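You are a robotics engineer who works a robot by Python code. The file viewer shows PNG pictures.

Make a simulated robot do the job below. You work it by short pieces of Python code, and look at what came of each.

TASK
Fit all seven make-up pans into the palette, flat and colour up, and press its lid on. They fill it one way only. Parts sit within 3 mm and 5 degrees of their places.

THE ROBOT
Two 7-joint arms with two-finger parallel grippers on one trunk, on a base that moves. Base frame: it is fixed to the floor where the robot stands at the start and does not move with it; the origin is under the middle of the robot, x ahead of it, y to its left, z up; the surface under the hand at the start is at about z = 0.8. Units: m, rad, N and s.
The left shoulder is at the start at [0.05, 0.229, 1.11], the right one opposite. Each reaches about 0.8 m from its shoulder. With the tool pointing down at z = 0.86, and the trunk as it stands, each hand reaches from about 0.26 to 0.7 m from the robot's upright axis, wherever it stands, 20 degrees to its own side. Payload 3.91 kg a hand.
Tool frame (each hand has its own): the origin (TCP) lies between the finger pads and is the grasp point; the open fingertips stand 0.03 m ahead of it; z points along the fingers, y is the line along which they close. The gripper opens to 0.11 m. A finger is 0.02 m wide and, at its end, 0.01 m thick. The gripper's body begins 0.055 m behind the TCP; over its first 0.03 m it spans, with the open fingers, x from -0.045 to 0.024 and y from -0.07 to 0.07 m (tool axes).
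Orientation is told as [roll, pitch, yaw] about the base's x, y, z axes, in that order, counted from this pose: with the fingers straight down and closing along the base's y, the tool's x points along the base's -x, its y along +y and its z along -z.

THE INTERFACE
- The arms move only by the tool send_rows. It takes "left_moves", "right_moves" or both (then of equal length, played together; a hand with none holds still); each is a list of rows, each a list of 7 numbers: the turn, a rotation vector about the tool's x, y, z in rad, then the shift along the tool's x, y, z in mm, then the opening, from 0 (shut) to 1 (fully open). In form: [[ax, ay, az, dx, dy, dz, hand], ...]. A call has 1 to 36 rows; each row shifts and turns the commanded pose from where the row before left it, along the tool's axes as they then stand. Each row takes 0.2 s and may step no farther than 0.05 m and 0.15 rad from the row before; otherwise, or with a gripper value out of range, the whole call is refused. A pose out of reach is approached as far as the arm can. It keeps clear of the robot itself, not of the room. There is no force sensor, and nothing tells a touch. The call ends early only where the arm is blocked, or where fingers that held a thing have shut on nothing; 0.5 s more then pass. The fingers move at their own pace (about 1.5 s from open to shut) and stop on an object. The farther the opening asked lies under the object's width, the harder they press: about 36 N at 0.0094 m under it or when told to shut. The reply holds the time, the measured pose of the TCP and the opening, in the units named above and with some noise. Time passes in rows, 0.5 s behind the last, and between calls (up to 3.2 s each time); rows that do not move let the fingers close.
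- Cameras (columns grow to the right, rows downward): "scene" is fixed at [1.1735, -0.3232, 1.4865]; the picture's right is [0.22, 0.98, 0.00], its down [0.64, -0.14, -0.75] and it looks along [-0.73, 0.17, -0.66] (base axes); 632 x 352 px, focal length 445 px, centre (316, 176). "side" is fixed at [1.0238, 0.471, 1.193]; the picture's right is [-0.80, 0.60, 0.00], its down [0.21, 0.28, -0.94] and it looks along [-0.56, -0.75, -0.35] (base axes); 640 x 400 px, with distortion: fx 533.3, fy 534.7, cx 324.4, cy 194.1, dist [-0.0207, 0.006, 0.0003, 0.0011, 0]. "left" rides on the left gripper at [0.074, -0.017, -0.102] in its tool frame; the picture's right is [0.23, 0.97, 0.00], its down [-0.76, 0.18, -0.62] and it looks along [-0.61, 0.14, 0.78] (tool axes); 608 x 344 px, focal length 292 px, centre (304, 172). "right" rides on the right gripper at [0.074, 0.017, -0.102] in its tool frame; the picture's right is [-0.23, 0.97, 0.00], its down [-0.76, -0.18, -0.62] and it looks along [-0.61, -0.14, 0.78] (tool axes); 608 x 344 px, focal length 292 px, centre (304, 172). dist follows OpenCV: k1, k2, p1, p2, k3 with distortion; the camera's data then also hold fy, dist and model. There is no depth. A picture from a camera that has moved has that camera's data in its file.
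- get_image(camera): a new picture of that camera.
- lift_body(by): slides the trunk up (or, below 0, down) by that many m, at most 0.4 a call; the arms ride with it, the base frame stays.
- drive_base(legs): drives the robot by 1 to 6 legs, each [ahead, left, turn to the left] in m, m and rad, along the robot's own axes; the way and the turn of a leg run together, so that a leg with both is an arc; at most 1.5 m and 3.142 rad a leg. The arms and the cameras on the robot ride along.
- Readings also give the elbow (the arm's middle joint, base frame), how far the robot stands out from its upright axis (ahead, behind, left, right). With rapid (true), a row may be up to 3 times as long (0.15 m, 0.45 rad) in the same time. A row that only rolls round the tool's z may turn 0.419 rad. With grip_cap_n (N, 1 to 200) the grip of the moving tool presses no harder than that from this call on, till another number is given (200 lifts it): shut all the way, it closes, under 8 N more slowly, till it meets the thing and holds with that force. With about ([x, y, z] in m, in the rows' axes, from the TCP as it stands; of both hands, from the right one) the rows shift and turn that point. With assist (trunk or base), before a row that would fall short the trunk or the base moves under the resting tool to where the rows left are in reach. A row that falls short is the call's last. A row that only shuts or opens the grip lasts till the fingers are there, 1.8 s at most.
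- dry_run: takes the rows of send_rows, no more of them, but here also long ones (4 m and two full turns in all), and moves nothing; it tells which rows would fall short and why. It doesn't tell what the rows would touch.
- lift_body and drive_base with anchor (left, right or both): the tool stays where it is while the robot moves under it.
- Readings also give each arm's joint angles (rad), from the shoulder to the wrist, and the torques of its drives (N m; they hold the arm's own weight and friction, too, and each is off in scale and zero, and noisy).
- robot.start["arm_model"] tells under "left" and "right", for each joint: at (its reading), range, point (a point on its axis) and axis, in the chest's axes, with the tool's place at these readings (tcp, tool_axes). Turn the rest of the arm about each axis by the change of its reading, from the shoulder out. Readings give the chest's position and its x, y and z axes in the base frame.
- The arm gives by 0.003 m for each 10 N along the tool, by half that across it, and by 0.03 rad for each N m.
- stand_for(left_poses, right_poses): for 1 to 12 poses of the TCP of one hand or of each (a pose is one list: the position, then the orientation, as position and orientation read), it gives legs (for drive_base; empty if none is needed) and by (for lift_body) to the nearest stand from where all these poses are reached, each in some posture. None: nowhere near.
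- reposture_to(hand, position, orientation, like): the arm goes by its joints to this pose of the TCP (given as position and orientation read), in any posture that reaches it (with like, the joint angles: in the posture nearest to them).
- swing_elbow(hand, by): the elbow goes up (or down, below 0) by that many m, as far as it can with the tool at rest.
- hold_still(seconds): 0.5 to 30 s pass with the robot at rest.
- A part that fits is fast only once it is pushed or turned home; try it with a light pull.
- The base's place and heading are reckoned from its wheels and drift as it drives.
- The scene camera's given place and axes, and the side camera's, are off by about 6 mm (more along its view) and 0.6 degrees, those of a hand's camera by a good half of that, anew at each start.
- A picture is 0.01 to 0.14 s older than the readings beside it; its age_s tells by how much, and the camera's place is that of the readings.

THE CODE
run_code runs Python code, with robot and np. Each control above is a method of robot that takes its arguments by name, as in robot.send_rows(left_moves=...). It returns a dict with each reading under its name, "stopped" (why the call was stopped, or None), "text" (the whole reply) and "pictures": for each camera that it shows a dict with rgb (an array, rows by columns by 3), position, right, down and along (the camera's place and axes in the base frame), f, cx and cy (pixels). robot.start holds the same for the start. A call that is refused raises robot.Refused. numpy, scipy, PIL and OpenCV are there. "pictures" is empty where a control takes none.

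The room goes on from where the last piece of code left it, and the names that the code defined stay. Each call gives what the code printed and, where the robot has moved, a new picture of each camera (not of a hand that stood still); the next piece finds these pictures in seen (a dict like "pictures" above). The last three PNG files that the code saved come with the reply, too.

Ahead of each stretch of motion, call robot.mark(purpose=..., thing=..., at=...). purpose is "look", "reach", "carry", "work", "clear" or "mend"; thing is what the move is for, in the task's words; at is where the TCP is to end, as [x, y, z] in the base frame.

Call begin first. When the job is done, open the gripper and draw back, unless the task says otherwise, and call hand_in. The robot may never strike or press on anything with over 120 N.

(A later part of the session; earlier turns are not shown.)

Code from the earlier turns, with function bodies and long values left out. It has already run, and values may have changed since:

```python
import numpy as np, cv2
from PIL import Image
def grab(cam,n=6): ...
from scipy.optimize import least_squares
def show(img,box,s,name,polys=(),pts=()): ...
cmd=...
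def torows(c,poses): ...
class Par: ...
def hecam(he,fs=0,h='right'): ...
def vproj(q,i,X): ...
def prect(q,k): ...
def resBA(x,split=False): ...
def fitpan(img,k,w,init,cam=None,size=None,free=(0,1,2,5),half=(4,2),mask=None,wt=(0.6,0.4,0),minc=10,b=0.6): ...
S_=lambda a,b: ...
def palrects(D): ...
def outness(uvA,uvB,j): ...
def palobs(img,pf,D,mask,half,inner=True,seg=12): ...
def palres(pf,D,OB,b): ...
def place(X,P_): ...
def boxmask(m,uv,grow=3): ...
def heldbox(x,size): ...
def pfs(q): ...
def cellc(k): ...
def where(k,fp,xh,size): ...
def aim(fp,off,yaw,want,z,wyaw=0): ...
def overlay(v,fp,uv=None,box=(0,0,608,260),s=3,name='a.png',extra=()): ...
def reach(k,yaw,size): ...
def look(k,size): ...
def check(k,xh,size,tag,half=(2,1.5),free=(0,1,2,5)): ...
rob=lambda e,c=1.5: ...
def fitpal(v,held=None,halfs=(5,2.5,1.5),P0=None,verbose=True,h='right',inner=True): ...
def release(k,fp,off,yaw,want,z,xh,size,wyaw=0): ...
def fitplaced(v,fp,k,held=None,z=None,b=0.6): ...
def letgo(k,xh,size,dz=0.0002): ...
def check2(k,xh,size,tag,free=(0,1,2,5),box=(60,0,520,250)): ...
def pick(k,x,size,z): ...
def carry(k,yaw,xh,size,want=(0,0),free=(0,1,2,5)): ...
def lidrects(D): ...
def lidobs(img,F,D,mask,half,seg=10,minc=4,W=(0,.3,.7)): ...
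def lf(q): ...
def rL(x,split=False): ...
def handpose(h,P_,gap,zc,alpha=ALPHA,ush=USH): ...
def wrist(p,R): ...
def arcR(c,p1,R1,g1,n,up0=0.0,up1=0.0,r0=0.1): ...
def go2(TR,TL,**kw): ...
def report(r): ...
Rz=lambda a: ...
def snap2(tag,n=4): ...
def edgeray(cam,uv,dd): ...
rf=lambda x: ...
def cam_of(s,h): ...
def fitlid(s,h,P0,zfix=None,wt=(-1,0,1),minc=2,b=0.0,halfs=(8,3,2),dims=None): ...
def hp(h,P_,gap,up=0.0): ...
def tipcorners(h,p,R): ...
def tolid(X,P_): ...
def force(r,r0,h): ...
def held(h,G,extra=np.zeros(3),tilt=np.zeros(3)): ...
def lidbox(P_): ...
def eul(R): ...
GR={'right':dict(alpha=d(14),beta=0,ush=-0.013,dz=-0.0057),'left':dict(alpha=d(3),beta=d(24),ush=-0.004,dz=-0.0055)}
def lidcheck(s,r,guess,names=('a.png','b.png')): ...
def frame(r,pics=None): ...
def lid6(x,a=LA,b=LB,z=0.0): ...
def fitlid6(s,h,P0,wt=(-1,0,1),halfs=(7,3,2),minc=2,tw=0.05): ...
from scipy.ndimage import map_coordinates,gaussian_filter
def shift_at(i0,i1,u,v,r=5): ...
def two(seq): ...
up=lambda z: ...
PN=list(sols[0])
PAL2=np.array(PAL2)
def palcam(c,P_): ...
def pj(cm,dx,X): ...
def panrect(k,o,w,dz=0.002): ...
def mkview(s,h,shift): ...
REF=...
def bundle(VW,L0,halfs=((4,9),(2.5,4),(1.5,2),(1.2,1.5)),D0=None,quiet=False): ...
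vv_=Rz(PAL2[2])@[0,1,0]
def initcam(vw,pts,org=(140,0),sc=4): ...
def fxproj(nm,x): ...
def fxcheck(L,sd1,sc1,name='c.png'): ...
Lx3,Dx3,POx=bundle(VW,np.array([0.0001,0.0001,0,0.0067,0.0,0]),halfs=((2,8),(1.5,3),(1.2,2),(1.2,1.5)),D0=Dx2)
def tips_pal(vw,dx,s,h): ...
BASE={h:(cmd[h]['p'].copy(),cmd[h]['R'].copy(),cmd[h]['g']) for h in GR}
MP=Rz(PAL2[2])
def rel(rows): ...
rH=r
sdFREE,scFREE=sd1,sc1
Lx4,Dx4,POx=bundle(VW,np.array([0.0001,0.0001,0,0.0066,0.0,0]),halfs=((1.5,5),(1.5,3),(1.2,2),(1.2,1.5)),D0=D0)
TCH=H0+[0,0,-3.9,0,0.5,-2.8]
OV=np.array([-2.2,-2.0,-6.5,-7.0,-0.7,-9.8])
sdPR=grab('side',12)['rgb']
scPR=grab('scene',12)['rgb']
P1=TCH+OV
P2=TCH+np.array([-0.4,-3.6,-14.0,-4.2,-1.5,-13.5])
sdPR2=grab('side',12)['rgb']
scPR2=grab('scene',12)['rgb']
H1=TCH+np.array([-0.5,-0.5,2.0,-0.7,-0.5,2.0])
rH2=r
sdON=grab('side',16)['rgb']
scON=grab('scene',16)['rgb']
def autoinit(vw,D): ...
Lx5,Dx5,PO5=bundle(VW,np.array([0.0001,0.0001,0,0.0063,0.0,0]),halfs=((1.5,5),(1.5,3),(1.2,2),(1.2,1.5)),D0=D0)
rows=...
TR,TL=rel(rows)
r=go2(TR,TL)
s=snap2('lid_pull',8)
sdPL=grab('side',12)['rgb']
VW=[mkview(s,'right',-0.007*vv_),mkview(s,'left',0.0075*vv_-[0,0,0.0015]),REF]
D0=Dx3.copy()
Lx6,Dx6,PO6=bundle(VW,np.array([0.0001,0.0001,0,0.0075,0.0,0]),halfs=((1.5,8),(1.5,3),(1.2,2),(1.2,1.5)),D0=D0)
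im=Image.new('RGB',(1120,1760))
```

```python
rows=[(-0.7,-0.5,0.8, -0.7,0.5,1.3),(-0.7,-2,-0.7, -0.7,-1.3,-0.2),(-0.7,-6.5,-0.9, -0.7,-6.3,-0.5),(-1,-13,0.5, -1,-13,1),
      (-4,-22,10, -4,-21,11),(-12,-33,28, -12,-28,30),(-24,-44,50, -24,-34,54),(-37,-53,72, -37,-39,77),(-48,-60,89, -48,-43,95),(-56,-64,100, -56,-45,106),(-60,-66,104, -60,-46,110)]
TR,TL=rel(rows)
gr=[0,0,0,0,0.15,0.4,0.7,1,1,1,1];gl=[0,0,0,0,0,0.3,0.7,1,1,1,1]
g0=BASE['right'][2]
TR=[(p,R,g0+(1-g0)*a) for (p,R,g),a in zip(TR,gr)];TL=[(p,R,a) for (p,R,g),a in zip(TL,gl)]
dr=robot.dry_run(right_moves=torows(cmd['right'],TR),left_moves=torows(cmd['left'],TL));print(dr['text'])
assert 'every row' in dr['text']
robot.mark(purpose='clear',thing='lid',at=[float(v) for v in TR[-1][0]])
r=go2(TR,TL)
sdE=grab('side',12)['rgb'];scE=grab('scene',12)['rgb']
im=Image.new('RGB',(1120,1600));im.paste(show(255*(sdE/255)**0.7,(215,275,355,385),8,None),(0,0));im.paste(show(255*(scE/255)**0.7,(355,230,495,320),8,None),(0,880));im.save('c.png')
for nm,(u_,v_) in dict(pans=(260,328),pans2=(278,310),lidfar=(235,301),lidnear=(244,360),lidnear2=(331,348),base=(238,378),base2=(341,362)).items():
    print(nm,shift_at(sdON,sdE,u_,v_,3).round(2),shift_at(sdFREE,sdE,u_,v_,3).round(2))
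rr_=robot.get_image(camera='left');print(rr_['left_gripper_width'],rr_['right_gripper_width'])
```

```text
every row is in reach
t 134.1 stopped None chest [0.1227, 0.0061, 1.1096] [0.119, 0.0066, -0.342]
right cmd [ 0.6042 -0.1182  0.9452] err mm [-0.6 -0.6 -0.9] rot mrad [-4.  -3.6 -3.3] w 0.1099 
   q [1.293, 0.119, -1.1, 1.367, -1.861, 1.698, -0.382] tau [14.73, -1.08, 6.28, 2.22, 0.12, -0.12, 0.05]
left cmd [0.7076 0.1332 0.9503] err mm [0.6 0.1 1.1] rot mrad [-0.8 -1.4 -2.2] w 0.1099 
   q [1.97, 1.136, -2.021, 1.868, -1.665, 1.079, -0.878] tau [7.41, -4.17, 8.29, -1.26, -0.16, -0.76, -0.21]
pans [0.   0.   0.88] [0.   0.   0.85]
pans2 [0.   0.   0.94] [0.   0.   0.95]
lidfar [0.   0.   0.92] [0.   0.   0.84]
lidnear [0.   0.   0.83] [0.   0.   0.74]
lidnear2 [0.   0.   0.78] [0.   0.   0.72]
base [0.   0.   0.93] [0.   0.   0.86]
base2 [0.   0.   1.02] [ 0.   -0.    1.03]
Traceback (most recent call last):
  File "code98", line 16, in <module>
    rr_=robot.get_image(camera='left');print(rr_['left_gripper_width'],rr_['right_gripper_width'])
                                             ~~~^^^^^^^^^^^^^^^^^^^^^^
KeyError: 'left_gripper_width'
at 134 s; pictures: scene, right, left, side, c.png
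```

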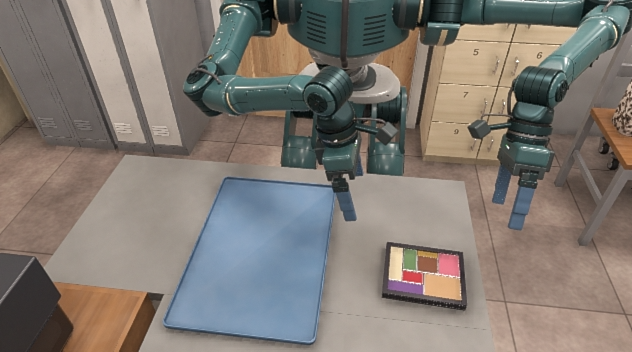

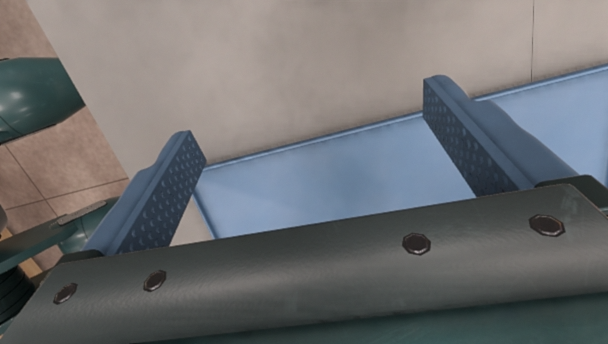

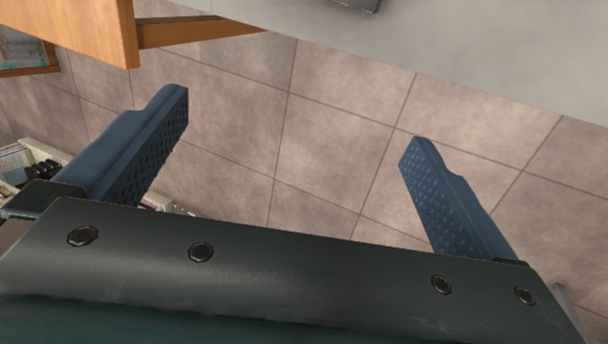

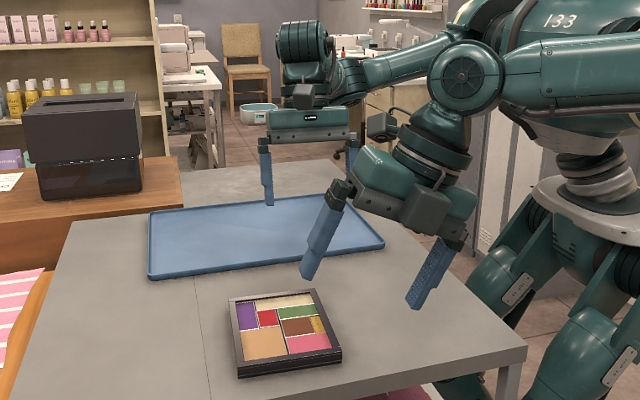

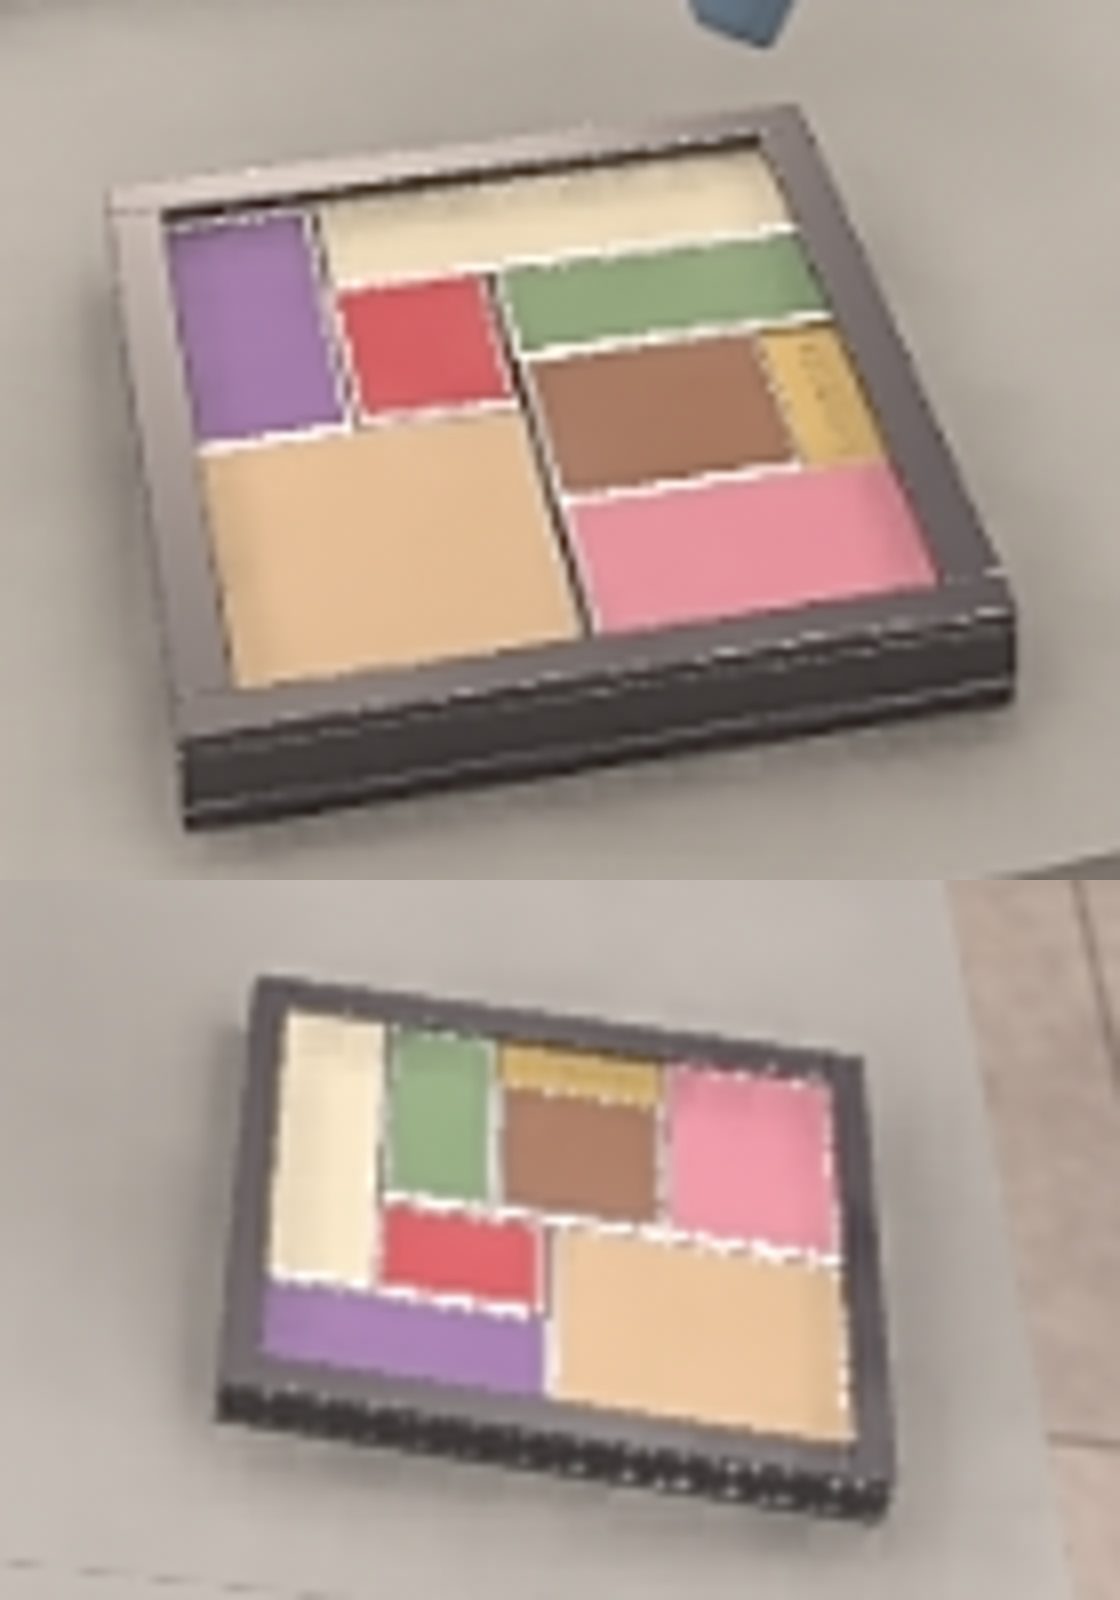

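```python
def shift2(i0,i1,u,v,r=3):
    g0=gaussian_filter(i0.astype(float).mean(2),0.8);g1=gaussian_filter(i1.astype(float).mean(2),0.8)
    yy,xx=np.mgrid[v-r:v+r+1,u-r:u+r+1]
    f=lambda x:(map_coordinates(g1,[yy+x[1],xx+x[0]],order=3)*x[2]+x[3]-g0[yy,xx]).ravel()
    return least_squares(f,[0.3,0.1,1,0]).x[:2]
print('side camera px: against pressed state | against unpressed state')
for nm,(u_,v_) in dict(pans=(258,327),pans2=(255,310),lidfar=(235,302),lidnear=(244,360),lidnear2=(331,348),base=(238,378),base2=(341,362)).items():
    print(nm,shift2(sdON,sdE,u_,v_).round(2),shift2(sdFREE,sdE,u_,v_).round(2))
for k,o in zip(PN,PO6): print(k,'off mm',round(float(np.hypot(*o[:2])*1000),2),'deg',round(float(np.degrees(o[2])),2))
```

```text
side camera px: against pressed state | against unpressed state
pans [0.65 0.04] [ 1.13 -0.08]
pans2 [ 0.79 -0.13] [ 1.03 -0.11]
lidfar [ 0.64 -0.06] [0.89 0.44]
lidnear [ 1.03 -0.04] [1.45 0.84]
lidnear2 [0.63 0.16] [1.41 0.82]
base [ 0.85 -0.03] [ 1.64 -0.04]
base2 [0.86 0.01] [ 1.35 -0.14]
cream off mm 0.25 deg -0.04
green off mm 0.45 deg 0.08
pink off mm 0.17 deg 0.05
brown off mm 0.58 deg -0.07
red off mm 0.7 deg -0.05
orange off mm 0.26 deg -0.02
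purple off mm 0.52 deg -0.28
at 134 s; pictures: none, as the robot has not moved
```

Request:
hand_in()

```text
Handed in.
```

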